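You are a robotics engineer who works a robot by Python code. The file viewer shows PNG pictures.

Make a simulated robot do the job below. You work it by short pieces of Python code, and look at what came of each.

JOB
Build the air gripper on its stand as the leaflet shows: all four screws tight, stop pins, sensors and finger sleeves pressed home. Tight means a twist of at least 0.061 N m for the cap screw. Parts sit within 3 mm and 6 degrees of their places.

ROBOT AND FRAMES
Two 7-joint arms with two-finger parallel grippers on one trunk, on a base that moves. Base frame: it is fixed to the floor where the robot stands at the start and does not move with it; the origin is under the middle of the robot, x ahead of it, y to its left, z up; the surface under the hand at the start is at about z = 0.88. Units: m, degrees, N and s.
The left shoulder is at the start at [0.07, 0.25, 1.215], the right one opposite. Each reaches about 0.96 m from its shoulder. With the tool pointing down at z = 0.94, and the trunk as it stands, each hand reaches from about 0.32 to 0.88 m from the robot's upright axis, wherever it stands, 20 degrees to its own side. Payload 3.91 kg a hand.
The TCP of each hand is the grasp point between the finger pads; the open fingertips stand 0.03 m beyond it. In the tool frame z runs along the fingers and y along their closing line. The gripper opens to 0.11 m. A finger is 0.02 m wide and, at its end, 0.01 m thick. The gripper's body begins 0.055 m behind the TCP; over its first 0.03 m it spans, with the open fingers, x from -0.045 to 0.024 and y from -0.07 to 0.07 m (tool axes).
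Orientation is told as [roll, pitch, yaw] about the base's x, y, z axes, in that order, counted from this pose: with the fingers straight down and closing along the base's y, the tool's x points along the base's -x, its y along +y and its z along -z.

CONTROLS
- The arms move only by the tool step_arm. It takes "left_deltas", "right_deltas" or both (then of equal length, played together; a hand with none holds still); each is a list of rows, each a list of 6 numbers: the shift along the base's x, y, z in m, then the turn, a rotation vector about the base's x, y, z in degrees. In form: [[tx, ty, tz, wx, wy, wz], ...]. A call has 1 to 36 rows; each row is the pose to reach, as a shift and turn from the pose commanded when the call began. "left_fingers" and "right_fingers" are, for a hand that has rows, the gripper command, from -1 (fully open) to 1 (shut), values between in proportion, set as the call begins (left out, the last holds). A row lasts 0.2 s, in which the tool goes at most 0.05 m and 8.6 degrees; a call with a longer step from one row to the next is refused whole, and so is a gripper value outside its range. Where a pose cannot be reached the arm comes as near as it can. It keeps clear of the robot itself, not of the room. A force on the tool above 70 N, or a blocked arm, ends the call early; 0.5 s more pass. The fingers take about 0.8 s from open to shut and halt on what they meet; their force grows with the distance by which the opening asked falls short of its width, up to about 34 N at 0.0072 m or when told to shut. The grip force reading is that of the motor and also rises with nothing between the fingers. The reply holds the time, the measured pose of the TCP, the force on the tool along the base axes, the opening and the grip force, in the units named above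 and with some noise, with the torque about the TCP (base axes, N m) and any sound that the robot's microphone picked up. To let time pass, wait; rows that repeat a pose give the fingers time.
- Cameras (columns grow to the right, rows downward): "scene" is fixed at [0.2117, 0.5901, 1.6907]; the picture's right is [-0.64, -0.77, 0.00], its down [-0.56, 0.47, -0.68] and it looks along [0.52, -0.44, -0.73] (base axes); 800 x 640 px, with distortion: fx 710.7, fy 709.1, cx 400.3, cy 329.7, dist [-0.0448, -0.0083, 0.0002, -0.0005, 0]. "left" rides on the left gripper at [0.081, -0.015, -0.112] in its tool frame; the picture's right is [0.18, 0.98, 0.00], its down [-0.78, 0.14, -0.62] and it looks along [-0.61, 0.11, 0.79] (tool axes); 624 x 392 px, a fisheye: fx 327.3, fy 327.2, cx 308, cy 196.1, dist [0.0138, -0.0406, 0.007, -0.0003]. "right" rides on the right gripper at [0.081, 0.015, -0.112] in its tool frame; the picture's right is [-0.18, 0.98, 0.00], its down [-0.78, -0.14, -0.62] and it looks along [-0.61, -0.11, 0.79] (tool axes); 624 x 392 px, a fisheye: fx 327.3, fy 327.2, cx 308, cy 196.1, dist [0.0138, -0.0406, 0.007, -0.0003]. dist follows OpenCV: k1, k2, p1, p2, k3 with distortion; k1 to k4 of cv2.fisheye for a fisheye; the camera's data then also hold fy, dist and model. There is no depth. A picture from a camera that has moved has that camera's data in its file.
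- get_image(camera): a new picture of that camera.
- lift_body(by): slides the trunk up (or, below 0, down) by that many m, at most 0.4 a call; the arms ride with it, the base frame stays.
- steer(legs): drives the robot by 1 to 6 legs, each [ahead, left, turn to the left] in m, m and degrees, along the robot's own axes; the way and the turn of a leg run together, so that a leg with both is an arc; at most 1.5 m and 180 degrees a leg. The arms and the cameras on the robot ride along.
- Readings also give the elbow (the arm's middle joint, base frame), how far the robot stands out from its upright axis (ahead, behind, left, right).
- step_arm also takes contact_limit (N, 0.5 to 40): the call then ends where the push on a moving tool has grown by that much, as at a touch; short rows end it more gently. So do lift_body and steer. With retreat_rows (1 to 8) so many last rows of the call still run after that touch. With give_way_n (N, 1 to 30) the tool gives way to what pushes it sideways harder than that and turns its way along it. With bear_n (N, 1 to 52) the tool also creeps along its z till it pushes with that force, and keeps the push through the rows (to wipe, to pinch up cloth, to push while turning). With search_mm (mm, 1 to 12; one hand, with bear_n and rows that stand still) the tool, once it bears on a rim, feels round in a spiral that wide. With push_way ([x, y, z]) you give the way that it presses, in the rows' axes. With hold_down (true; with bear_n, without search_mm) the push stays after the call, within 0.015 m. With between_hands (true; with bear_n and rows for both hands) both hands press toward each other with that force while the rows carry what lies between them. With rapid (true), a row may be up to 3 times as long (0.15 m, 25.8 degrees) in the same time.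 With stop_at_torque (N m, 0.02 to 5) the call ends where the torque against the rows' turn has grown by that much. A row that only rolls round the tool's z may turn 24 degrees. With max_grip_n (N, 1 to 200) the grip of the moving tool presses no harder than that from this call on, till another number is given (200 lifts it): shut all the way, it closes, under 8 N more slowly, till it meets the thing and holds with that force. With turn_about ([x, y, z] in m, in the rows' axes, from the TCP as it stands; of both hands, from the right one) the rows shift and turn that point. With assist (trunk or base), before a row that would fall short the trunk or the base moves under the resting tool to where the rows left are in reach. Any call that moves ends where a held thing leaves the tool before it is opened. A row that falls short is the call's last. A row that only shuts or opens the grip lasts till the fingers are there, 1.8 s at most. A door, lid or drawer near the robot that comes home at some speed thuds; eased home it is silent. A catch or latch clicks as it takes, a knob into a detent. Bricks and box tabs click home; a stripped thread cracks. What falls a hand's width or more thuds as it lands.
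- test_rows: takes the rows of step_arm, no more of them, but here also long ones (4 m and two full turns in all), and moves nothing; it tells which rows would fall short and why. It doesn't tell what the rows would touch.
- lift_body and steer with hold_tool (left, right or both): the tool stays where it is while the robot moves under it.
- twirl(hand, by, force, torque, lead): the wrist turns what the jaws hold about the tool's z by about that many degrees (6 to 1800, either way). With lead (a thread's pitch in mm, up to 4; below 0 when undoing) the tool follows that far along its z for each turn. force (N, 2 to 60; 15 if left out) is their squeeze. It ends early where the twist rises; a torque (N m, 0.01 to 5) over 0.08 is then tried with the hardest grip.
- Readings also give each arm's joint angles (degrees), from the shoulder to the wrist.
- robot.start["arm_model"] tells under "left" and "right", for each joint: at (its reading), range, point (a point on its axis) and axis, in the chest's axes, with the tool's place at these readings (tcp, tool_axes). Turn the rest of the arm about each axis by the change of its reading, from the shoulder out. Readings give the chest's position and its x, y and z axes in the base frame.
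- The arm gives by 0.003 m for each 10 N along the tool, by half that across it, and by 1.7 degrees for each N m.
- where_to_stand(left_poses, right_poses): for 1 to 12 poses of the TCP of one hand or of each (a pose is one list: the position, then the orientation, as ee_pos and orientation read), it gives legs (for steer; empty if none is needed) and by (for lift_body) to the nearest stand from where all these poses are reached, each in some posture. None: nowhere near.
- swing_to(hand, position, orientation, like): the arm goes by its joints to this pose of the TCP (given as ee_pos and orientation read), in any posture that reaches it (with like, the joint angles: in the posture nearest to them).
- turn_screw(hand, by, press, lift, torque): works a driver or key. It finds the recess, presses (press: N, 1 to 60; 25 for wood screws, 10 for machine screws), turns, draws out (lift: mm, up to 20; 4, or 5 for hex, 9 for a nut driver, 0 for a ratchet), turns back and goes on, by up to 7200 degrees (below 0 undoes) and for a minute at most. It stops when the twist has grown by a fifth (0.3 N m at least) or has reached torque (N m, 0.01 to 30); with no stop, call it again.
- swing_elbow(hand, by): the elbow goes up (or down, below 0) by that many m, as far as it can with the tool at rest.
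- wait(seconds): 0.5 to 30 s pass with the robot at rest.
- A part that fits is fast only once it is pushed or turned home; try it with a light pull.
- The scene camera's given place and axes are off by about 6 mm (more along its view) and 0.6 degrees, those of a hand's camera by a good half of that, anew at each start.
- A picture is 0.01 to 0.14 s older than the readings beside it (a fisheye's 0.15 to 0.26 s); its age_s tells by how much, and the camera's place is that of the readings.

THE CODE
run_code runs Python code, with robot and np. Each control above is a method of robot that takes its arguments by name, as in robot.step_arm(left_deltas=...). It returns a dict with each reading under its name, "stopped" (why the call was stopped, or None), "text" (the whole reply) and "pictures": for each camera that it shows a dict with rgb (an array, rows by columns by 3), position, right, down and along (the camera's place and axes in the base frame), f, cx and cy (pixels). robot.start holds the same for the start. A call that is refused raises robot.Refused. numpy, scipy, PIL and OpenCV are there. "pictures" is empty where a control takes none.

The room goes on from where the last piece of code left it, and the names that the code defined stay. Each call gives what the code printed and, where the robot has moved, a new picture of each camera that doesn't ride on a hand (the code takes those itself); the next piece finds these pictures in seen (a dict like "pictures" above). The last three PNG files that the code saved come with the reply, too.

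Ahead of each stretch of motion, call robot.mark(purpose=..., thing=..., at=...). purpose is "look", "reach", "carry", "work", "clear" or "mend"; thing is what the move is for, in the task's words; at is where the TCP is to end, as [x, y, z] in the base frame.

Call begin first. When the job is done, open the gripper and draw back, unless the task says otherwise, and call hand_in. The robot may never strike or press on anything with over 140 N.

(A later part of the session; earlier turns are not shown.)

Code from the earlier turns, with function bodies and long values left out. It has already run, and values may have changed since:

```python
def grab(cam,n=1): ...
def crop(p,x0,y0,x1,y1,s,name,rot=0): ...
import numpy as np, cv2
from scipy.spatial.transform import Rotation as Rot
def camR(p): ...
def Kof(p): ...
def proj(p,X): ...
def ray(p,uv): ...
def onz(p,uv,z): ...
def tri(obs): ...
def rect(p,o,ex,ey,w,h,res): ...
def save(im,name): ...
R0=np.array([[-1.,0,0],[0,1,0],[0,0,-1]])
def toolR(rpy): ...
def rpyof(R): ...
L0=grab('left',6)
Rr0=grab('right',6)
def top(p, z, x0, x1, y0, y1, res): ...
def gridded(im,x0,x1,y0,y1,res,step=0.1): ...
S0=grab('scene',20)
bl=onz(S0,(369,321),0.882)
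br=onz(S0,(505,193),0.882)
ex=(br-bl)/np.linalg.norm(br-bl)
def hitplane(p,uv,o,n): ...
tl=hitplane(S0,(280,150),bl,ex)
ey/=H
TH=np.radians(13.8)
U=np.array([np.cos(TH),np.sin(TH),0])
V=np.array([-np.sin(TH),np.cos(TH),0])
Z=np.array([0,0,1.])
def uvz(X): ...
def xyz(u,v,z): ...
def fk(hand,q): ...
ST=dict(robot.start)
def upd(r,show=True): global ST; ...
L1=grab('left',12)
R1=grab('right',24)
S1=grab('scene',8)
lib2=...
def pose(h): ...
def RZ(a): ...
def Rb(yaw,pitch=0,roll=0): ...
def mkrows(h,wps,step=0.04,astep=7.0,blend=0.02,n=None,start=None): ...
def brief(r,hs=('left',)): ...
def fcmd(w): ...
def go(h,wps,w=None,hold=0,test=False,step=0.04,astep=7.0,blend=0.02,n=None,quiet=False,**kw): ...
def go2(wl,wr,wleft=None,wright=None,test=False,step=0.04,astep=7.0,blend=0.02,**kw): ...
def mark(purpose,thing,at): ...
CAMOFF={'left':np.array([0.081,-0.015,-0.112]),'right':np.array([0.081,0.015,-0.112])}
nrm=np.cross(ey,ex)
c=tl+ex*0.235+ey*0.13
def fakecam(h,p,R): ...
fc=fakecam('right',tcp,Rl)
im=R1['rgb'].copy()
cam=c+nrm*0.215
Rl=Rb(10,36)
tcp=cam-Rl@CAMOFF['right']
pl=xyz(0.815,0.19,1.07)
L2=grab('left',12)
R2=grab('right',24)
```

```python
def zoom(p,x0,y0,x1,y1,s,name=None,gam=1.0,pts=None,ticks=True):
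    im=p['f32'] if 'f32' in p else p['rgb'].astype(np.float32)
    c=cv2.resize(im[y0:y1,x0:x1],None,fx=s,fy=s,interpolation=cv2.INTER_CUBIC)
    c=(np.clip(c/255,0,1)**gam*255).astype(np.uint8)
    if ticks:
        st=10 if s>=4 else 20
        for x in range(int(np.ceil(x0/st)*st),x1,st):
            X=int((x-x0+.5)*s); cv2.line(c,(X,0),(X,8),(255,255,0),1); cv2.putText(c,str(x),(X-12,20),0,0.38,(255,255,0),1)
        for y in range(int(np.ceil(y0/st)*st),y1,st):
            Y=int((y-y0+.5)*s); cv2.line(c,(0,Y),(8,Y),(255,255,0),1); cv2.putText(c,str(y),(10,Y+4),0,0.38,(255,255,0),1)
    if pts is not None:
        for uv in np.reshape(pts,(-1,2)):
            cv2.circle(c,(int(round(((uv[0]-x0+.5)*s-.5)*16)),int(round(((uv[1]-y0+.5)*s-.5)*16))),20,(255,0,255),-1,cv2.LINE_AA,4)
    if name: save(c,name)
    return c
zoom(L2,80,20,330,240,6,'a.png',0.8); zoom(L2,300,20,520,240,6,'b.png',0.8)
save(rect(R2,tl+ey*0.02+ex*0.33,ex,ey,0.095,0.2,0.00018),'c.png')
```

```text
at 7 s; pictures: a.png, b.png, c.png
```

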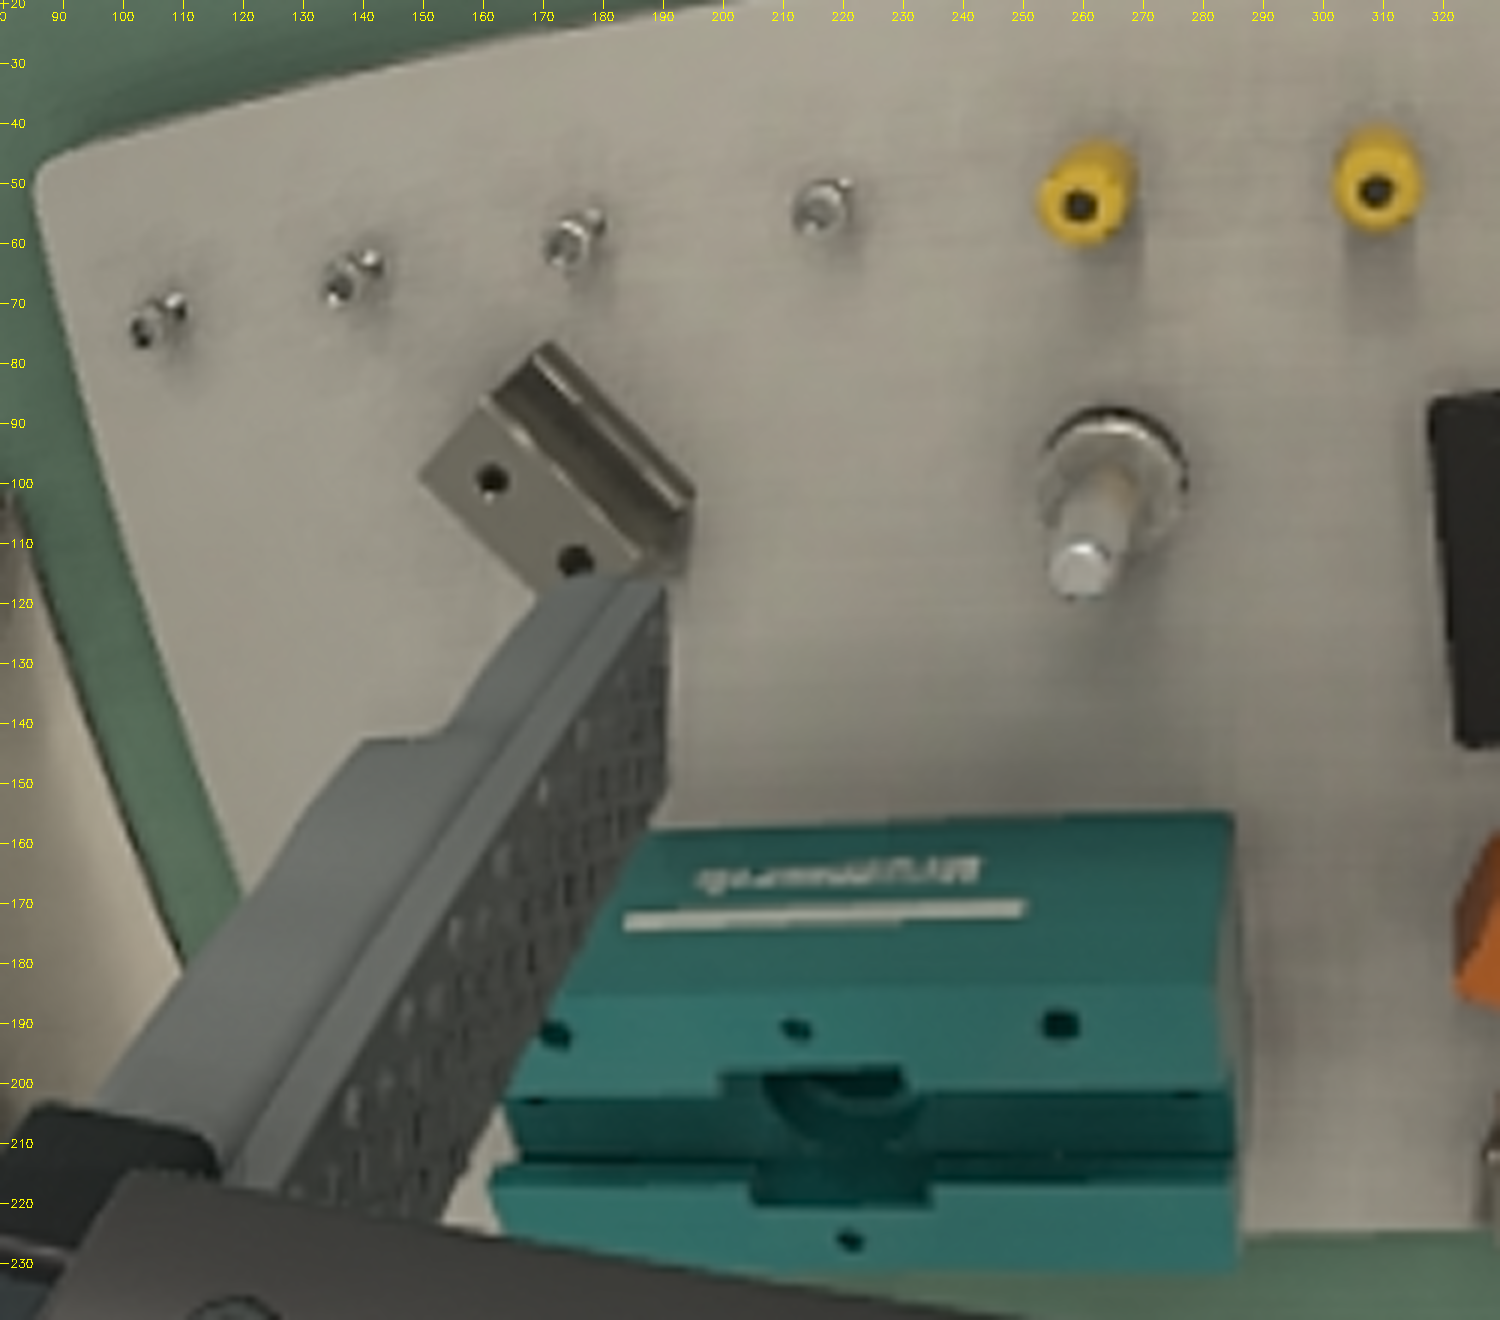

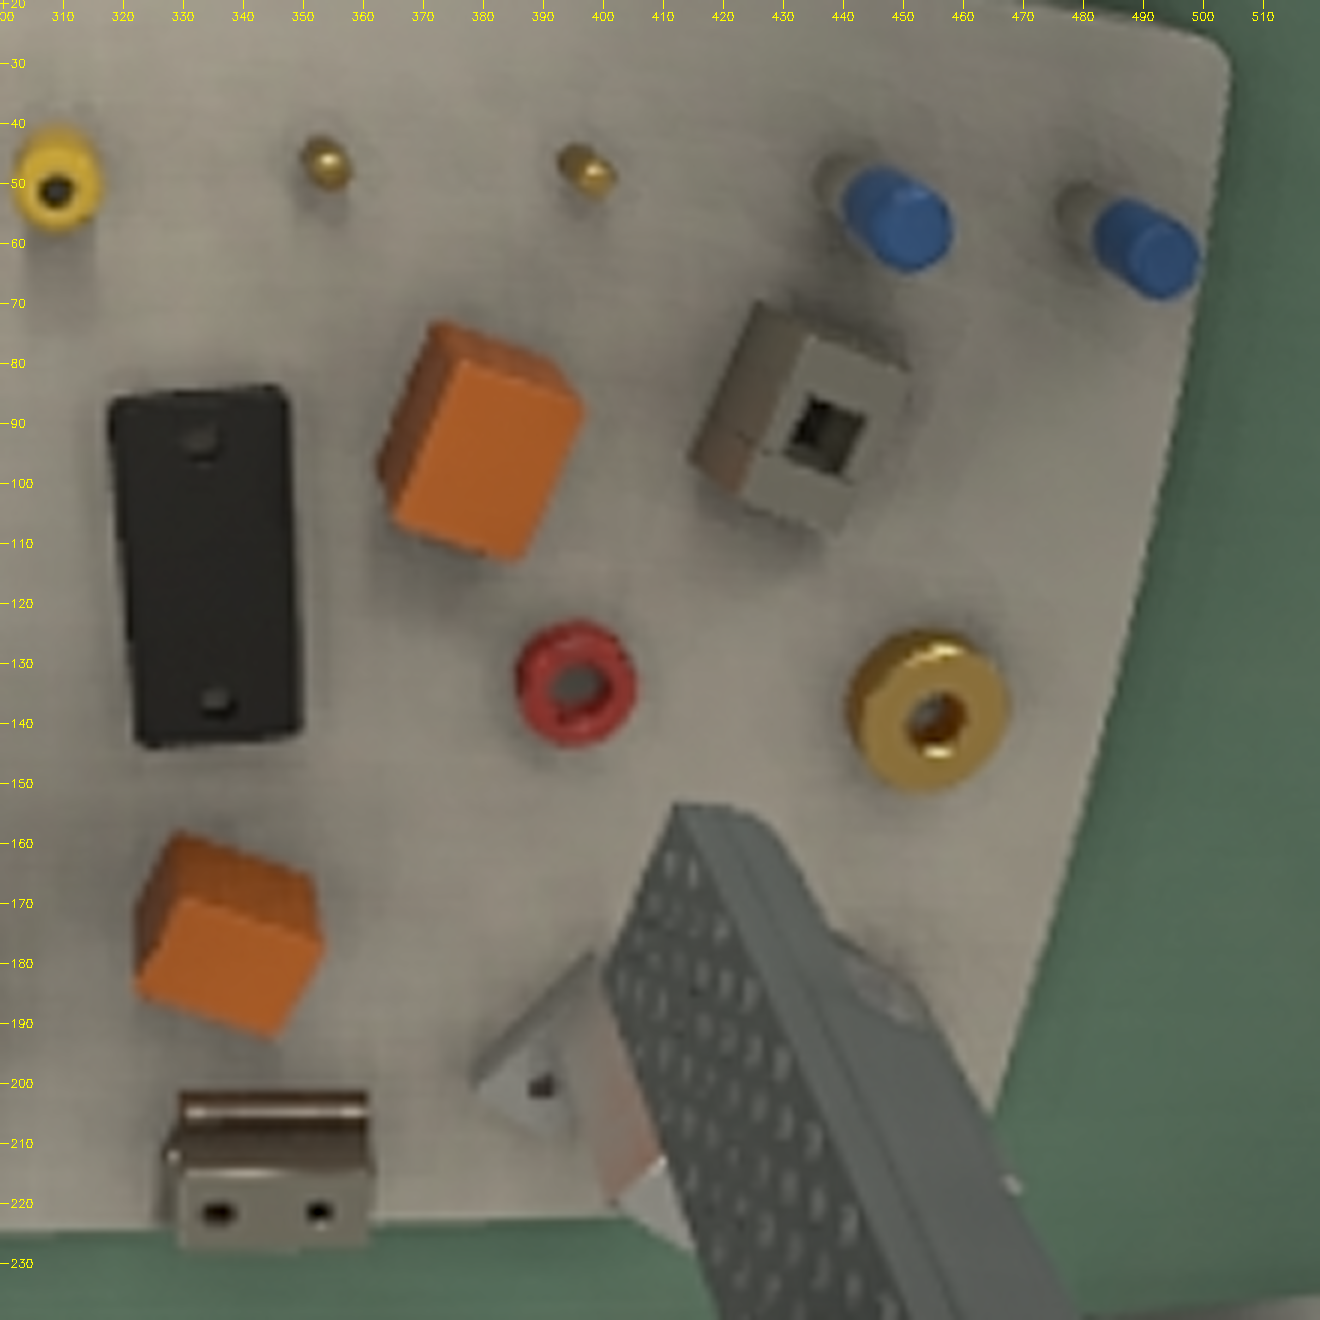

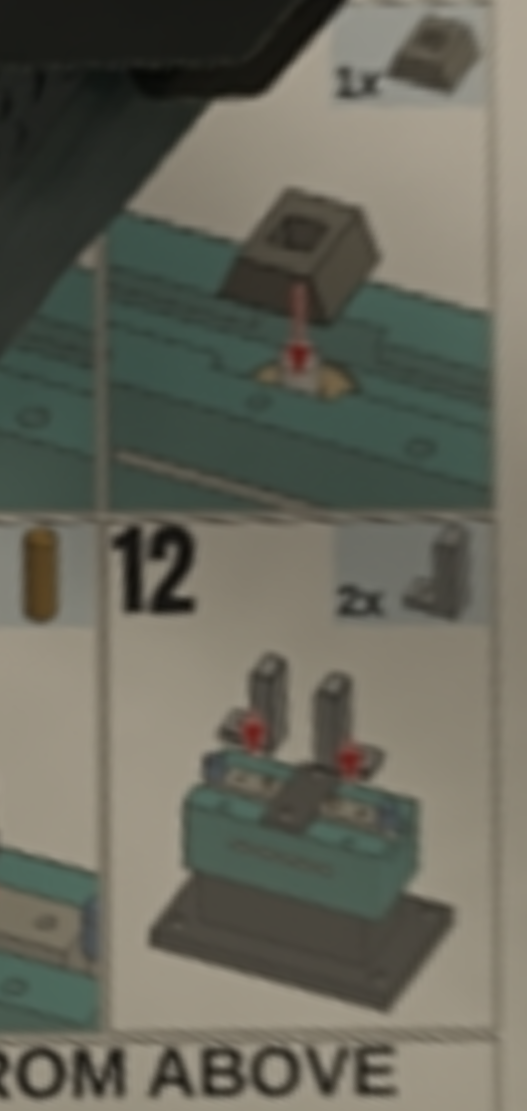

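```python
lib3=r'''
from scipy.optimize import least_squares
def gray(p):
    im=p['f32'] if 'f32' in p else p['rgb'].astype(np.float32)
    return im.mean(2)
def blob(p,uv,r,sign=-1,ch=None,it=4):
    g=gray(p) if ch is None else ch
    uv=np.array(uv,float); s=4
    for k in range(it):
        n=int(r*s); a=np.arange(-n,n+1)/s
        xx,yy=np.meshgrid(a,a); m=np.hypot(xx,yy)
        v=cv2.remap(g.astype(np.float32),(xx+uv[0]).astype(np.float32),(yy+uv[1]).astype(np.float32),cv2.INTER_CUBIC)*sign
        bg=np.median(v[(m>r*0.8)&(m<=r)]); pk=np.percentile(v[m<r*0.8],97)
        w=np.clip((v-bg)/(pk-bg+1e-6),0,1); w=np.clip((w-0.3)/0.3,0,1)*(m<=r)
        if w.sum()<1: break
        uv=uv+np.array([(w*xx).sum(),(w*yy).sum()])/w.sum()
    return uv
CAL={'left':np.zeros(6),'right':np.zeros(6),'scene':np.zeros(6)}
def camname(p):
    return p.get('cam')
def cal(p,c=None):
    """corrected copy of a picture's camera data"""
    p=p.get('raw',p)
    c=CAL[p['cam']] if c is None else c
    R=camR(p); q=dict(p); q['raw']=p
    q['position']=np.asarray(p['position'])+R.T@c[:3]
    R2=Rot.from_rotvec(c[3:]).as_matrix()@R
    q['right'],q['down'],q['along']=R2
    return q
VIEWS={}; OBS={}; PT={}
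def snap(name,cam,n=8):
    p=grab(cam,n); p['cam']=cam
    if cam!='scene': p['tcp']=pose(cam); p['w']=ST[cam+'_width']
    VIEWS[name]=p; return cal(p)
def vw(name): return cal(VIEWS[name])
def bundle(verbose=True):
    names=[n for n in OBS if len(OBS[n])>=2]
    for n in names:
        if n not in PT: PT[n]=tri([(vw(v),uv) for v,uv in OBS[n].items()])[0]
    cams=['left','right','scene']; sig={'left':(.003,.004),'right':(.003,.004),'scene':(.008,.008)}
    byv={}
    for i,n in enumerate(names):
        for v,uv in OBS[n].items(): byv.setdefault(v,[]).append((i,uv))
    def res(x,split=False):
        C={c:x[6*i:6*i+6] for i,c in enumerate(cams)}; X=x[18:].reshape(-1,3); o={}
        for v,l in byv.items():
            p=VIEWS[v]; q=cal(p,C[p['cam']])
            o[v]=proj(q,X[[i for i,_ in l]])-np.array([uv for _,uv in l])
        if split: return o
        pr=[np.r_[C[c][:3]/sig[c][0],C[c][3:]/sig[c][1]] for c in cams]
        return np.concatenate([e.ravel()/0.3 for e in o.values()]+pr)
    x0=np.r_[np.concatenate([CAL[c] for c in cams]),np.concatenate([PT[n] for n in names])]
    s=least_squares(res,x0,loss='soft_l1',x_scale=0.001)
    for i,c in enumerate(cams): CAL[c]=s.x[6*i:6*i+6].copy()
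    for i,n in enumerate(names): PT[n]=s.x[18+3*i:21+3*i].copy()
    cov=np.linalg.pinv(s.jac.T@s.jac); sd=np.sqrt(np.diag(cov))
    if verbose:
        for i,c in enumerate(cams): print(c,(CAL[c][:3]*1000).round(2),np.degrees(CAL[c][3:]).round(3),'sd',(sd[6*i:6*i+3]*1000).round(2),np.degrees(sd[6*i+3:6*i+6]).round(3))
        o=res(s.x,True)
        for v,e in o.items():
            bad=[(names[i],e[k].round(1).tolist()) for k,(i,_) in enumerate(byv[v]) if np.abs(e[k]).max()>0.7]
            print(v,len(e),'rms',np.sqrt((e**2).mean()).round(2),'mean',e.mean(0).round(2),bad)
        if verbose>1 or verbose is True:
            for i,n in enumerate(names): print(n,(uvz(PT[n])*1000).round(1),(sd[18+3*i:21+3*i]*1000).round(1),len(OBS[n]))
def sheet(v,d,name=None,r=9,s=7,gam=0.7):
    p=VIEWS[v]; t=[]
    for n,uv in d.items():
        x,y=int(round(uv[0])),int(round(uv[1]))
        im=cv2.copyMakeBorder(p['f32'],r,r,r,r,cv2.BORDER_CONSTANT)
        c=zoom({'f32':im},x,y,x+2*r+1,y+2*r+1,s,gam=gam,pts=[np.array(uv)+r],ticks=False); cv2.putText(c,v+' '+n,(2,12),0,0.42,(255,255,0),1); t.append(c)
    return t
def tiles(t,name,cols=10):
    while len(t)%cols: t.append(np.zeros_like(t[0]))
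    save(np.vstack([np.hstack(t[i:i+cols]) for i in range(0,len(t),cols)]),name)
'''
open('lib3.py','w').write(lib3); exec(lib3)
for n,p,c in (('S0',S0,'scene'),('S1',S1,'scene'),('L0',L0,'left'),('L1',L1,'left'),('L2',L2,'left'),('R0',Rr0,'right'),('R1',R1,'right'),('R2',R2,'right')):
    p['cam']=c; VIEWS[n]=p
S2=snap('S2','scene')
def b4(x,y): return (50+(x+.5)/4-.5,270+(y+.5)/4-.5)
seed={'bSR':((172,192),b4(882,198)),'bCF':((212,191),b4(801,266)),'bSL':((256,190),b4(716,338)),'bCB':((221,226),b4(712,212)),
 'sen1':((259.3,53.6),b4(953,566)),'sen2':((308.6,51),b4(872,645)),'j2s':((161.3,99),b4(1063,353)),'j2d':((175.3,112.7),b4(1011,353)),
 'j1d':((335.8,221.6),b4(439,439)),'j1s':((352.7,221.3),b4(398,472))}
for n,(a,b) in seed.items():
    OBS[n]={'L2':blob(L2,a,4.5),'S0':blob(S0,b,4)}
def r6(x,y): return (430+(x+.5)/6-.5,10+(y+.5)/6-.5)
for n,uv in dict(bSR=r6(639,811),bCF=r6(780,758),bSL=r6(907,710),bCB=r6(772,918),sen1=r6(850,179),j2s=r6(538,407),j2d=r6(585,460),j1d=r6(1008,797),j1s=r6(1050,781)).items():
    OBS[n]['R1']=blob(R1,uv,3.5)
def s7(x,y): return (410+(x+.5)/7-.5,255+(y+.5)/7-.5)
def r5(x,y): return (230+(x+.5)/5-.5,10+(y+.5)/5-.5)
for n,d in dict(pinL=dict(S1=s7(402,396),R0=r5(630,756),R1=(337,16),L1=(69,128.5)),pinR=dict(S1=s7(603,177),R0=r5(303,875),R1=(257,51),L1=(40,136)),
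    boltBL=dict(S1=s7(187,524),R0=r5(750,746),R1=(368.5,33),L1=(98,134)),boltFR=dict(S1=s7(779,306),R0=r5(159,713),R1=(226,26),L1=(38.5,111)),
    boltFL=dict(R0=r5(660,514),L1=(85.5,97))).items():
    OBS[n]={v:blob(VIEWS[v],uv,{'S1':5.5,'R0':6.5,'R1':8,'L1':4.5}[v],+1) for v,uv in d.items()}
t=[]
for n in OBS:
    for v,uv in OBS[n].items(): t+=sheet(v,{n:uv})
tiles(t,'a.png')
bundle()
```

```text
left [1.37 1.92 2.95] [ 0.076 -0.01   0.111] sd [2.71 2.63 2.73] [0.148 0.136 0.136]
right [-2.54 -1.16 -0.67] [ 0.008  0.074 -0.108] sd [3.01 2.53 2.63] [0.191 0.162 0.132]
scene [  3.59  -1.19 -13.37] [ 0.225 -0.343 -0.21 ] sd [4.44 5.2  4.02] [0.279 0.218 0.159]
L2 10 rms 0.14 mean [-0.03 -0.  ] []
S0 10 rms 0.09 mean [-0. -0.] []
R1 13 rms 0.67 mean [0.25 0.01] [('j1d', [3.4, 0.4])]
S1 4 rms 0.07 mean [0.01 0.02] []
R0 5 rms 0.14 mean [-0.03  0.01] []
L1 5 rms 0.12 mean [0.01 0.01] []
bSR [910.3  58.1 945.4] [2.7 2.8 2.9] 3
bCF [910.8 100.1 945.4] [2.7 2.8 2.9] 3
bSL [911.  142.2 945.8] [2.7 2.8 3. ] 3
bCB [955.6  99.7 945.4] [2.8 2.8 3. ] 3
sen1 [794.4 153.8 917.5] [2.6 2.8 2.9] 3
sen2 [794.5 193.6 917.2] [2.7 2.8 3.1] 2
j2s [827.5  57.7 914. ] [2.7 2.8 2.9] 3
j2d [842.7  68.6 914.1] [2.7 2.8 2.9] 3
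j1d [981.9 217.5 912.3] [3.4 2.9 3.9] 3
j1s [980.7 236.8 914.3] [2.8 2.9 3.2] 3
pinL [ 689.6 -133.3  936.3] [2.6 3.  2.7] 4
pinR [ 690.1 -218.3  935.5] [2.7 3.  2.8] 4
boltBL [ 725.6 -107.1  895. ] [2.7 3.  2.8] 4
boltFR [ 653.4 -243.9  895. ] [2.7 3.  2.9] 4
boltFL [ 652.2 -107.   895.4] [2.7 3.  2.9] 2
at 7 s; pictures: a.png
```

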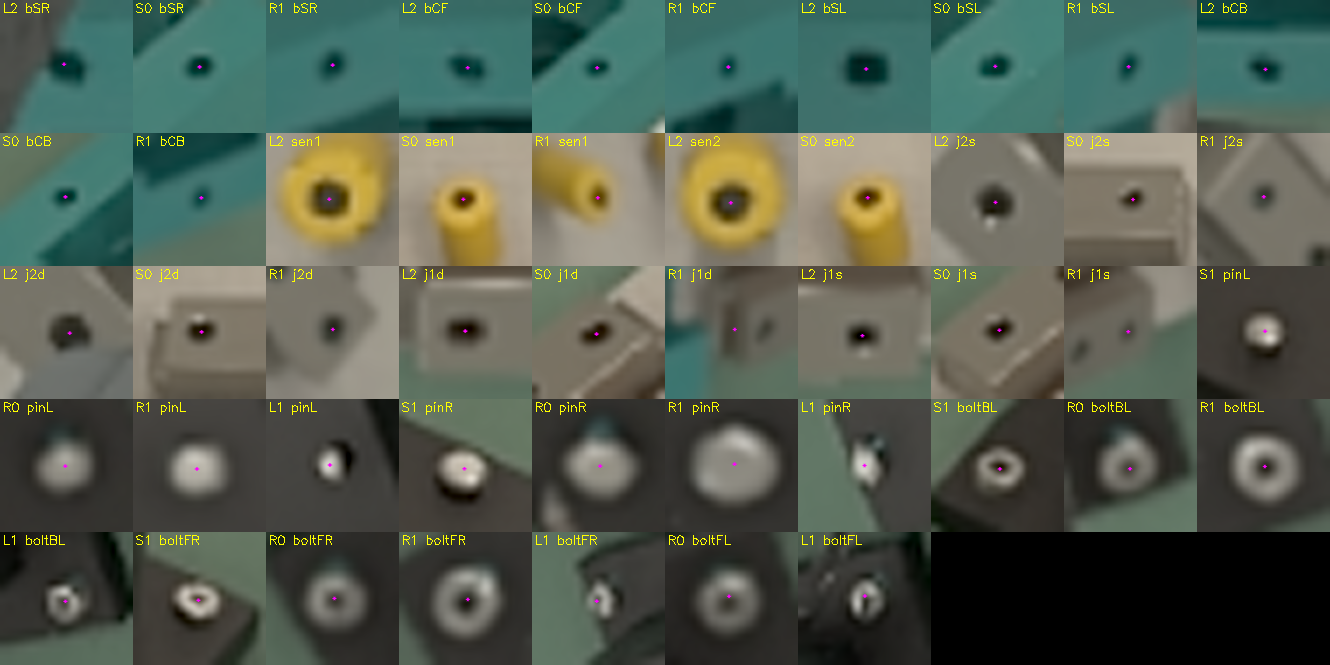

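```python
del OBS['j1d']['R1']
def Robs(head,dip):
    return Rb(head,90-dip)@RZ(180)
Ro=Robs(50,5); W=xyz(0.689,-0.176,0.985)
hd=RZ(np.degrees(TH)+50)@np.array([1.,0,0])
camO=W-hd*0.23; camO[2]=1.085
tcpO=camO-Ro@CAMOFF['right']; print(uvz(tcpO),uvz(camO))
fc=fakecam('right',tcpO,Ro); print(proj(fc,np.array([W,W+0.06*V,W-0.06*V,W+0.06*Z,W-0.055*Z])))
wr=[(xyz(0.72,-0.31,1.10),Rb(18,48)@RZ(45)),(xyz(0.64,-0.31,1.08),Rb(32,65)@RZ(115)),(tcpO,Ro)]
wl=[(xyz(0.933,0.100,1.02),Rb(-90))]
go2(wl,wr,test=True)
def ik_path(h,rows,q0=None):
    q=np.array(ST[h+'_joint angles'],float) if q0 is None else q0
    ch=np.array(ST['chest position']); CA=np.array(ST['chest axes']).T
    p0,Q0=pose(h); out=[]
    for r in rows:
        pt=CA.T@(p0+r[:3]-ch); Rt=CA.T@Rot.from_rotvec(np.radians(r[3:])).as_matrix()@Q0
        def f(x):
            p,R,_=fk(h,x); return np.r_[(p-pt)*1000,np.degrees(Rot.from_matrix(R@Rt.T).as_rotvec())*5,(x-q)*0.02]
        q=least_squares(f,q).x; out.append(q.copy())
    return np.array(out)
Q=ik_path('right',mkrows('right',wr)); print(Q[::3].round(0)); 
print(uvz(fk('right',Q[-1])[2]+ST['chest position']))
# fingertip check
p,R=VIEWS['L2'].get('tcp',pose('left'))
tips=np.array([[sx*0.01,sy*0.0549,0.03] for sx in(-1,1) for sy in (-1,1)])
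print(proj(vw('L2'),p+tips@R.T),proj(L2,p+tips@R.T))
zoom(vw('L2'),150,100,450,200,5,'a.png',0.8,pts=proj(vw('L2'),p+tips@R.T))
```

```text
[ 0.5968 -0.2625  0.9945] [ 0.5412 -0.3522  1.085 ]
[[326.4979  82.4345]
 [279.5962  69.6181]
 [391.2063 102.9357]
 [312.9996   5.294 ]
 [335.8861 141.9815]]
27 rows; every row is in reach
[[  86.   31.  -79.   91. -115.   68. -139.]
 [  80.   41.  -74.  107. -119.   66. -114.]
 [  74.   49.  -69.  121. -124.   64.  -91.]
 [  67.   53.  -64.  125. -123.   57.  -75.]
 [  59.   57.  -59.  129. -124.   50.  -58.]
 [  49.   60.  -53.  133. -129.   42.  -38.]
 [  42.   61.  -51.  132. -124.   33.  -30.]
 [  36.   61.  -52.  130. -115.   22.  -26.]
 [  32.   61.  -56.  128.  -96.   10.  -34.]]
[[ 0.1886 -0.2261  1.2142]
 [ 0.1706 -0.2995  1.2141]
 [ 0.1705 -0.4034  1.154 ]
 [ 0.1892 -0.6421  1.0075]
 [ 0.2886 -0.575   1.001 ]
 [ 0.476  -0.4076  1.0125]
 [ 0.5112 -0.3656  1.0078]]
[[191.4834 150.2457]
 [397.2954 181.4805]
 [191.3018 115.0896]
 [409.8275 150.0851]] [[195.6845 155.1885]
 [398.2908 185.4709]
 [195.5959 120.7447]
 [410.6628 154.8109]]
at 7 s; pictures: scene, a.png
```

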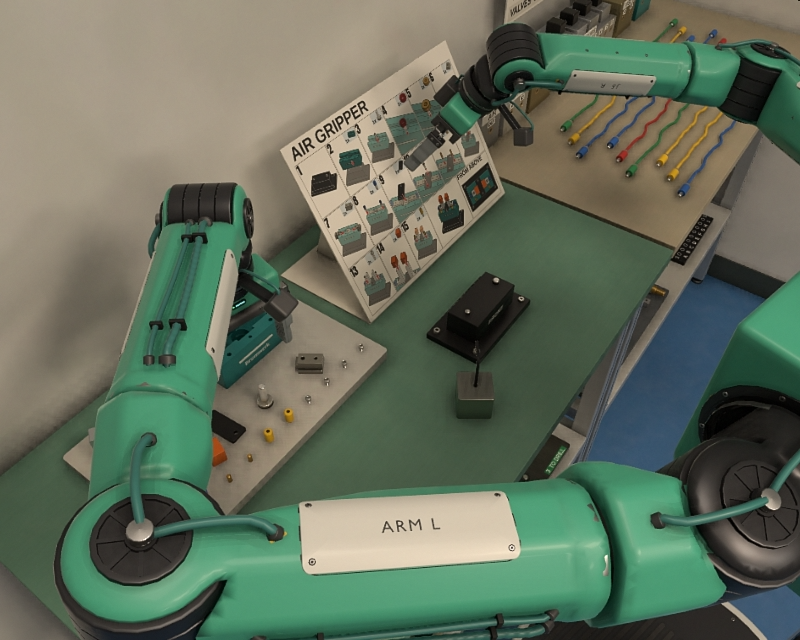

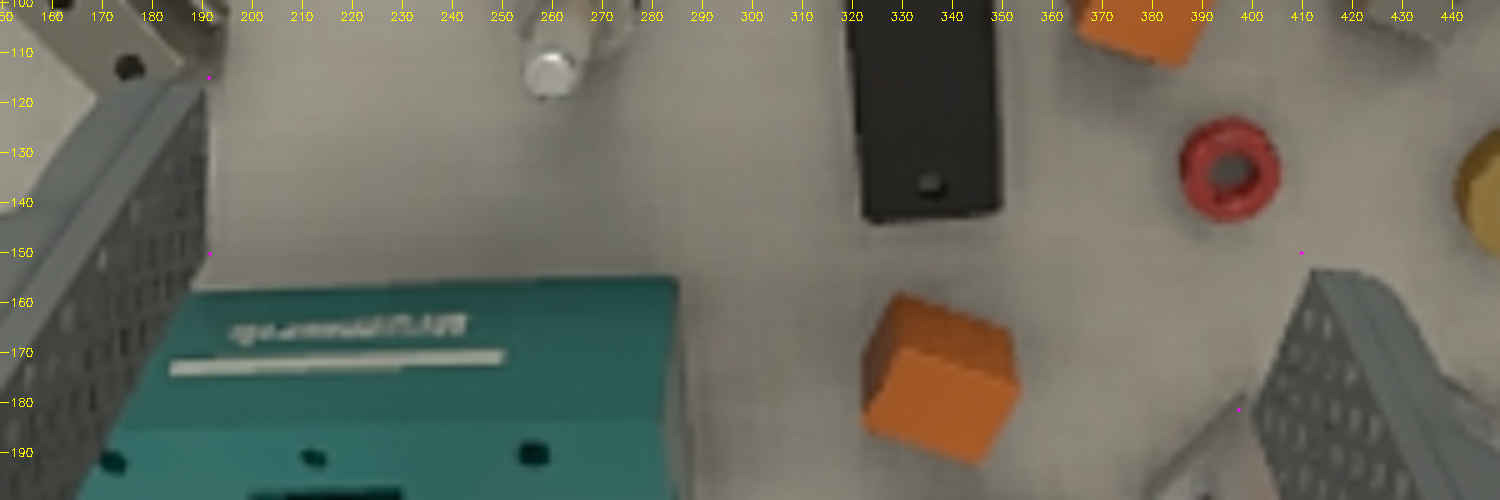

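```python
Ro=Robs(57,6); hd=RZ(np.degrees(TH)+57)@np.array([1.,0,0])
camO=W-hd*0.23; camO[2]=1.085
tcpO=camO-Ro@CAMOFF['right']; print(uvz(tcpO),uvz(camO))
wr=[(xyz(0.72,-0.31,1.10),Rb(20,48)@RZ(45)),(xyz(0.64,-0.31,1.08),Rb(37,65)@RZ(115)),(tcpO,Ro)]
wl=[(xyz(0.933,0.100,1.02),Rb(-90))]
mark('reach','gripper body',wl[0][0])
r=go2(wl,wr,wleft=0.085,wright=0.002,astep=7.5)
r=upd(robot.wait(seconds=0.5),False); brief(r,('left','right'))
L3=snap('L3','left'); R3=snap('R3','right',12)
zoom(L3,0,0,624,300,2.4,'a.png',0.8); zoom(R3,100,0,524,240,3,'b.png',0.7)
```

```text
[ 0.6072 -0.2744  0.9927] [ 0.5637 -0.3689  1.085 ]
t=13.1 stopped=None
 left: uvz=[0.932  0.1004 1.0211] rpy_b=[  0.2   0.1 -89.7] F=[0.3, 0.6, -0.5] mean=None T=[-0.03, 0.03, -0.01] w=0.0852 g=0.0 q=[97.4, 40.2, -103.2, 72.6, 97.7, -83.5, -44.7]
 right: uvz=[ 0.6058 -0.2738  0.9925] rpy_b=[   1.8   84.1 -121. ] F=[0.0, 0.5, 0.2] mean=None T=[0.0, 0.05, -0.02] w=0.0 g=26.3 q=[24.0, 56.6, -45.5, 121.8, -56.8, 21.9, -68.5]
  >> left joints allow a turn about the tool's z of: [120.0, -220.0]
  >> right joints allow a turn about the tool's z of: [350.0, -120.0]
t=13.6 stopped=None
 left: uvz=[0.932  0.1004 1.0211] rpy_b=[  0.1   0.1 -89.7] F=[-0.1, 1.4, 0.1] mean=[0.32, 0.0, -0.21] T=[-0.02, -0.02, 0.01] w=0.0852 g=0.0 q=[97.4, 40.2, -103.2, 72.5, 97.7, -83.5, -44.7]
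 right: uvz=[ 0.6058 -0.2739  0.9926] rpy_b=[   1.9   84.1 -120.9] F=[0.5, -0.2, -0.3] mean=[0.2, 0.26, -0.16] T=[-0.03, 0.02, 0.0] w=0.0 g=26.7 q=[24.0, 56.6, -45.5, 121.8, -56.8, 21.9, -68.5]
at 14 s; pictures: scene, a.png, b.png
```

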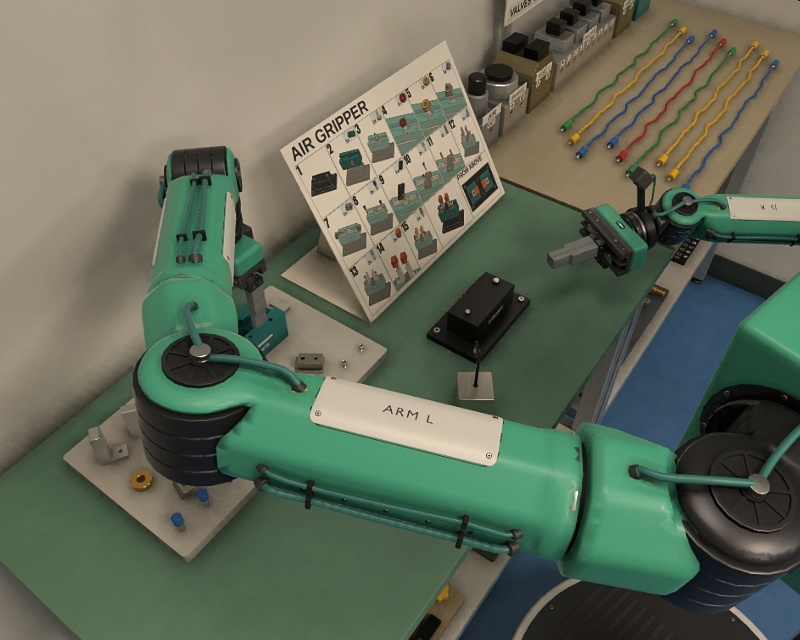

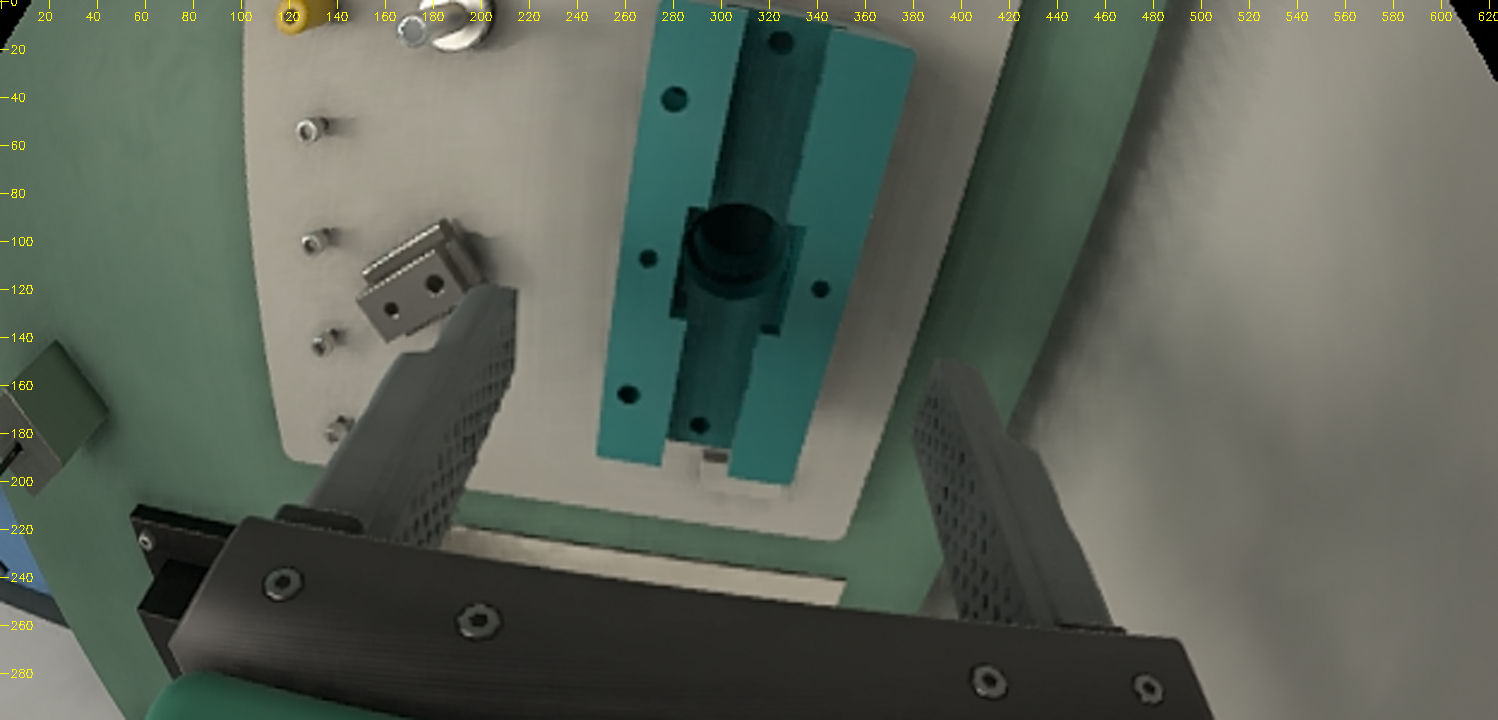

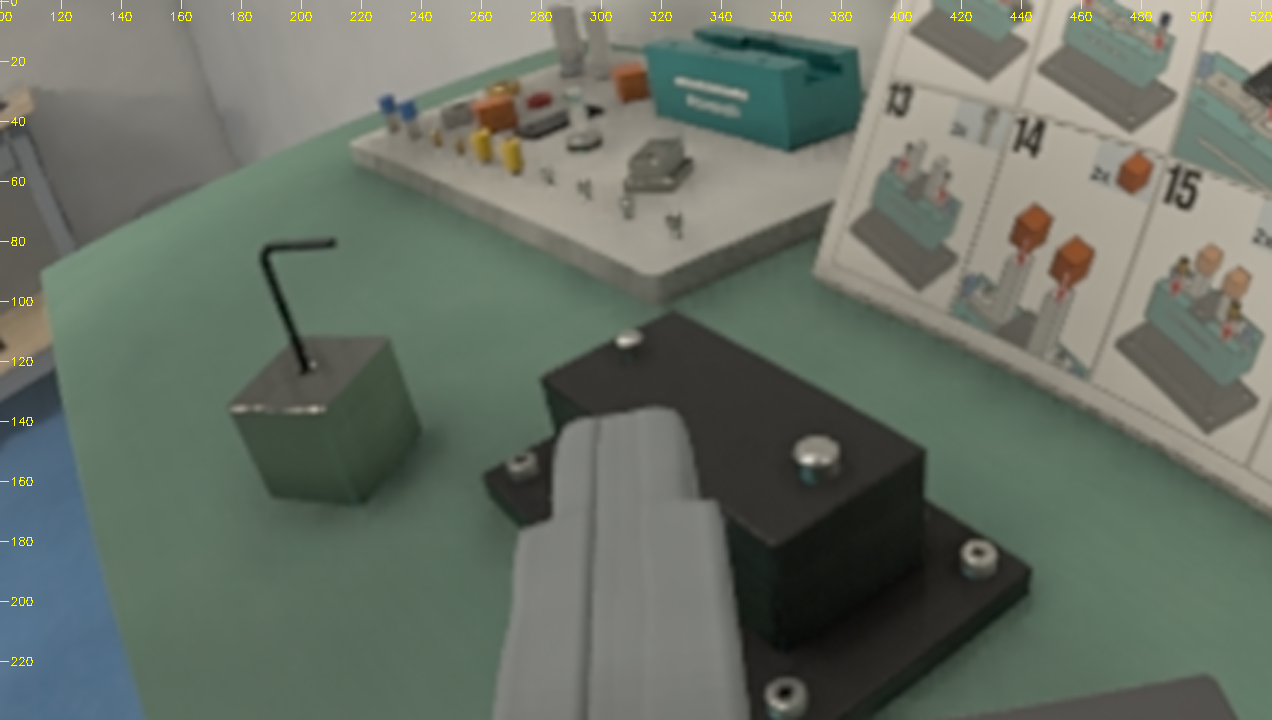

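```python
def addobs(v,names,r=6,sign=-1,show=None,seeds={}):
    p=vw(v); t=[]
    for n in names:
        uv0=seeds[n] if n in seeds else proj(p,PT[n])
        uv=blob(p,uv0,r[n] if isinstance(r,dict) else r,sign)
        OBS.setdefault(n,{})[v]=uv; t+=sheet(v,{n:uv})
    return t
t=addobs('L3',['bSR','bCF','bSL','bCB','j2s','j2d'],dict(bSR=7,bCF=6.5,bSL=8,bCB=6,j2s=5.5,j2d=6),seeds=dict(bSR=(261,164),bCF=(269.5,107),bSL=(280,41),bCB=(341.5,120),j2s=(162.5,128),j2d=(180.5,118)))
t+=addobs('R3',['boltFR','boltFL','boltBR'],3.5,seeds=dict(boltFR=(361.5,230.5),boltFL=(273,153.5),boltBR=(426,184)))
OBS['boltBR']['R1']=blob(R1,(256.5,80.5),7,+1)
t+=addobs('R3',['pinL'],7,+1,seeds=dict(pinL=(309,112)))+addobs('R3',['pinR'],10,+1,seeds=dict(pinR=(372,150)))
tiles(t,'a.png',6)
bundle()
```

```text
left [ 1.24  1.54 -1.56] [ 0.261 -0.045  0.087] sd [0.72 0.89 1.09] [0.141 0.111 0.125]
right [-2.92 -0.42 -4.87] [ 0.035  0.07  -0.056] sd [0.88 1.01 0.93] [0.167 0.133 0.116]
scene [  5.31   0.54 -15.24] [ 0.052 -0.327 -0.282] sd [3.82 4.69 2.71] [0.25  0.208 0.143]
L2 10 rms 0.07 mean [-0.02  0.01] []
S0 10 rms 0.06 mean [-0.  0.] []
R1 13 rms 0.17 mean [0.05 0.  ] []
L3 6 rms 0.09 mean [0.04 0.01] []
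S1 4 rms 0.05 mean [ 0.01 -0.01] []
R0 5 rms 0.27 mean [-0.07  0.07] [('boltFL', [0.1, 0.7])]
L1 5 rms 0.16 mean [ 0.01 -0.01] []
R3 5 rms 0.32 mean [-0.03  0.04] []
bSR [907.8  58.3 949.5] [0.4 0.3 1. ] 4
bCF [908.3 100.3 949.6] [0.4 0.3 1.1] 4
bSL [908.7 142.3 949.7] [0.4 0.3 1.2] 4
bCB [953.2  99.8 949.6] [0.5 0.3 1.2] 4
sen1 [792.1 154.  921.4] [0.4 0.4 1.2] 3
sen2 [792.2 193.8 921.3] [0.6 0.4 1.6] 2
j2s [825.   58.2 918.3] [0.3 0.3 1. ] 4
j2d [840.4  69.  918.1] [0.3 0.3 1. ] 4
j1d [977.3 218.  919.5] [1.3 0.7 2. ] 2
j1s [978.  236.7 918.8] [0.8 0.7 1.7] 3
pinL [ 687.6 -132.9  939.9] [0.6 0.5 0.7] 5
pinR [ 688.2 -218.   939.1] [0.6 0.5 0.7] 5
boltBL [ 723.7 -106.7  898.8] [0.6 0.6 0.9] 4
boltFR [ 652. -244.  898.] [0.7 0.6 0.8] 5
boltFL [ 651.3 -106.9  898.9] [0.8 0.6 0.9] 3
boltBR [ 724.  -243.8  898.7] [0.8 0.6 0.8] 2
at 14 s; pictures: a.png
```

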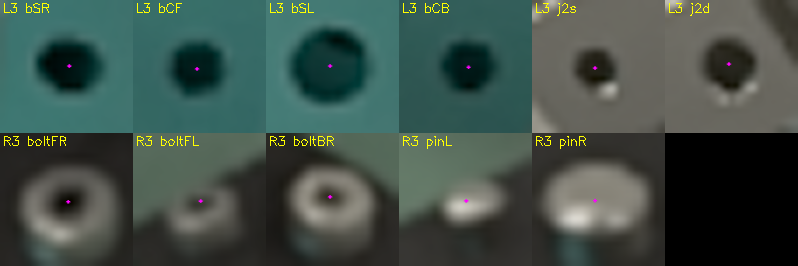

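```python
def topb(p,c,z,hu,hv,res,gam=0.7,grid=10,yaw=0,pts=None):
    """top view in bench axes (mm), up=+u, left=+v, ticks relative to centre c"""
    Uy=RZ(yaw)@U; Vy=RZ(yaw)@V
    o=xyz(c[0]/1000,c[1]/1000,z/1000)+Uy*hu/1000+Vy*hv/1000
    q=dict(p); q['rgb']=p['f32'].astype(np.float32)
    im=rect(q,o,-Vy,-Uy,2*hv/1000,2*hu/1000,res/1000)
    im=(np.clip(im/255,0,1)**gam*255).astype(np.uint8)
    for a in np.arange(-np.floor(hu/grid)*grid,hu,grid):
        j=int(round((hu-a)/res)); cv2.line(im,(0,j),(10,j),(255,255,0),1); cv2.putText(im,f'{a:g}',(12,j+4),0,0.4,(255,255,0),1)
        for b in np.arange(-np.floor(hv/grid)*grid,hv,grid):
            i=int(round((hv-b)/res)); cv2.drawMarker(im,(i,j),(255,255,0),cv2.MARKER_CROSS,5 if (a or b) else 15,1)
    for b in np.arange(-np.floor(hv/grid)*grid,hv,grid):
        i=int(round((hv-b)/res)); cv2.putText(im,f'{b:g}',(i-8,12),0,0.4,(255,255,0),1)
    return im
bc=(930.75,100.05)
save(topb(vw('L3'),bc,949.6,40,70,0.1,0.6,yaw=-0.62),'a.png')
e=tri([(vw('L3'),blob(L3,(325,17.5),8)),(vw('L3'),blob(L3,(325,17.5),8))] ) if 0 else None
hl=blob(L3,(325,17.5),8); hr=blob(L3,(291,176.5),6.5)
for z in (930,932,934,936): print(z,(uvz(onz(vw('L3'),np.array([hl,hr]),z/1000))*1000).round(1).tolist())
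zoom(L3,250,70,370,150,10,'b.png',0.4)
zoom(S0,185,285,300,395,10,'c.png',0.6)
```

```text
930 [[931.4, 157.8, 930.0], [930.3, 38.0, 930.0]]
932 [[931.2, 158.0, 932.0], [930.2, 39.4, 932.0]]
934 [[931.1, 158.2, 934.0], [930.1, 40.8, 934.0]]
936 [[930.9, 158.4, 936.0], [929.9, 42.2, 936.0]]
at 14 s; pictures: a.png, b.png, c.png
```

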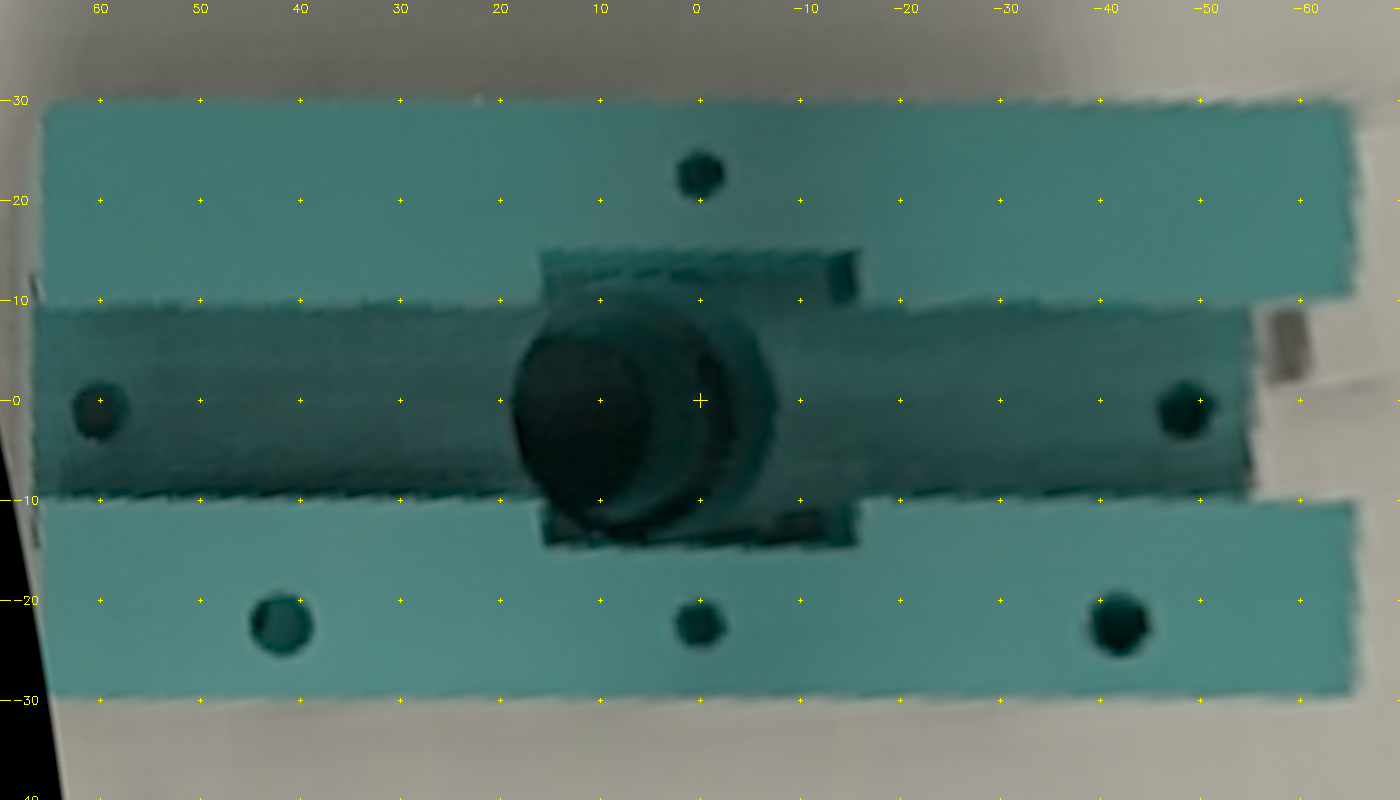

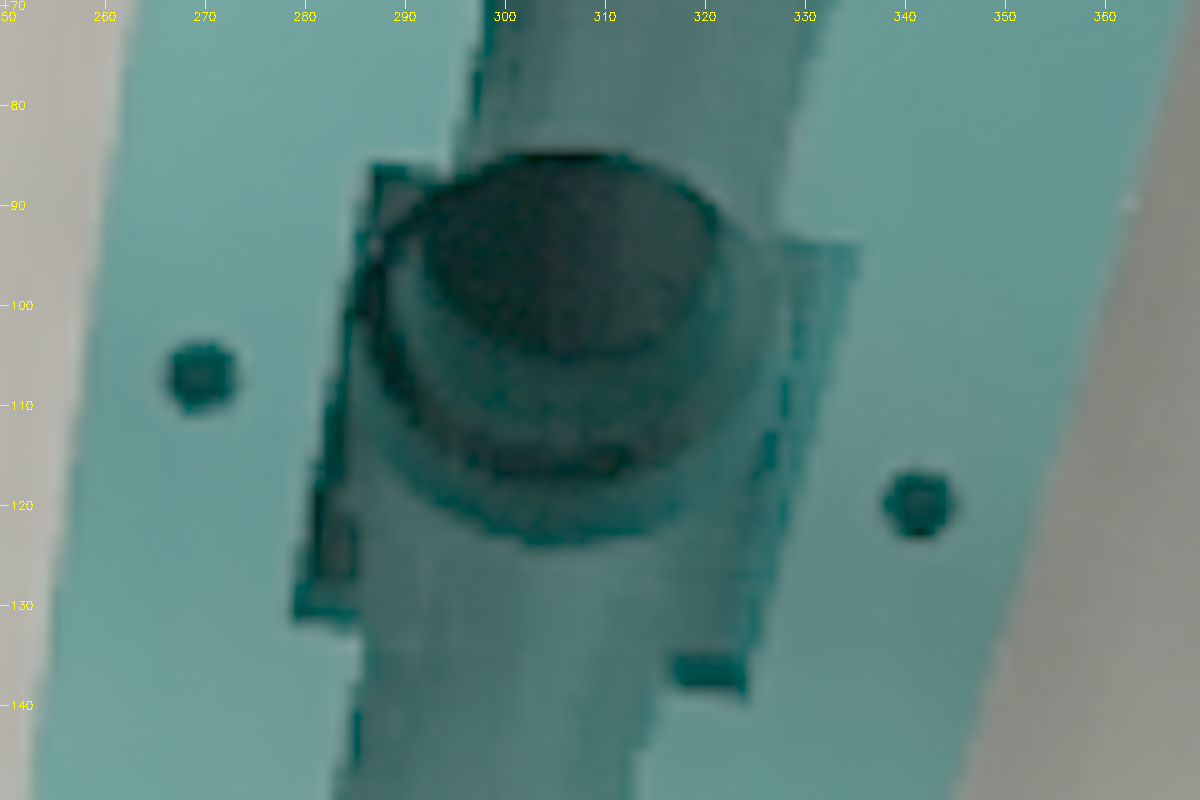

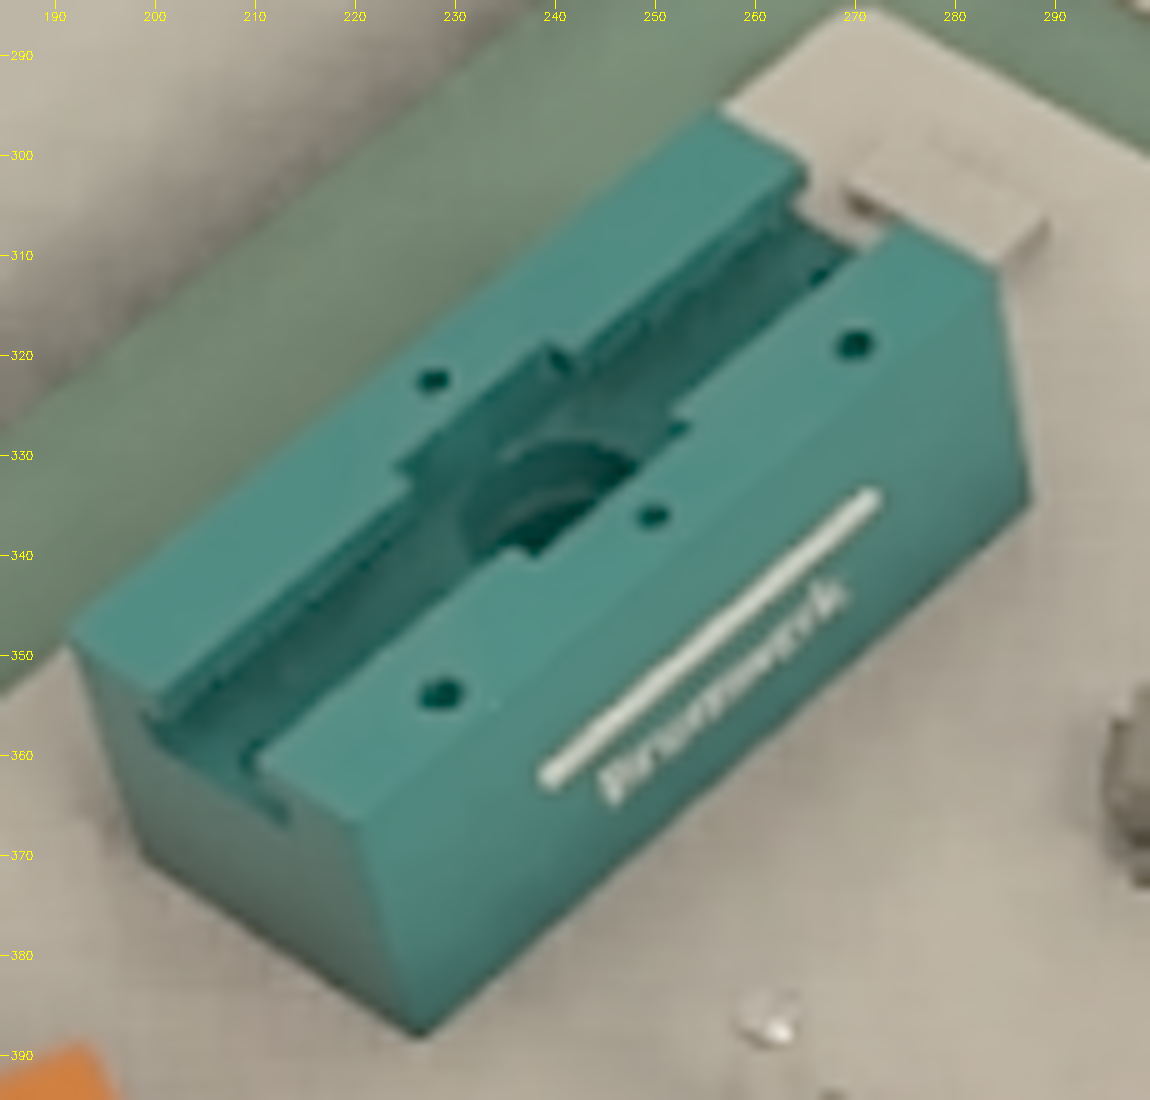

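```python
def zat(p,uv,u,v):
    o=np.asarray(p['position']); w=ray(p,uv); t=xyz(u/1000,v/1000,0)
    s=((t-o)[:2]@w[:2])/(w[:2]@w[:2]); X=o+s*w
    return round(X[2]*1000,1), round(np.linalg.norm((X-t)[:2])*1000,1)
def mm(X): return (uvz(X)*1000).round(1)
def P(u,v,z): return xyz(u/1000,v/1000,z/1000)
def T3(*obs): 
    X,e=tri([(vw(v),uv) for v,uv in obs]); return mm(X),np.round(e,1).tolist()
print('body bottom',zat(vw('S0'),(226.5,388.2),901.5,165.9),zat(vw('S0'),(287.6,335),900.05,34.9),zat(vw('L2'),(285,154.7),901.5,165.9))
zoom(vw('R3'),260,90,450,240,7,'a.png',0.55)
zoom(vw('S1'),420,262,540,372,10,'b.png',0.55)
```

```text
body bottom (np.float64(901.7), np.float64(0.2)) (np.float64(899.4), np.float64(1.8)) (np.float64(900.1), np.float64(0.3))
at 14 s; pictures: a.png, b.png
```

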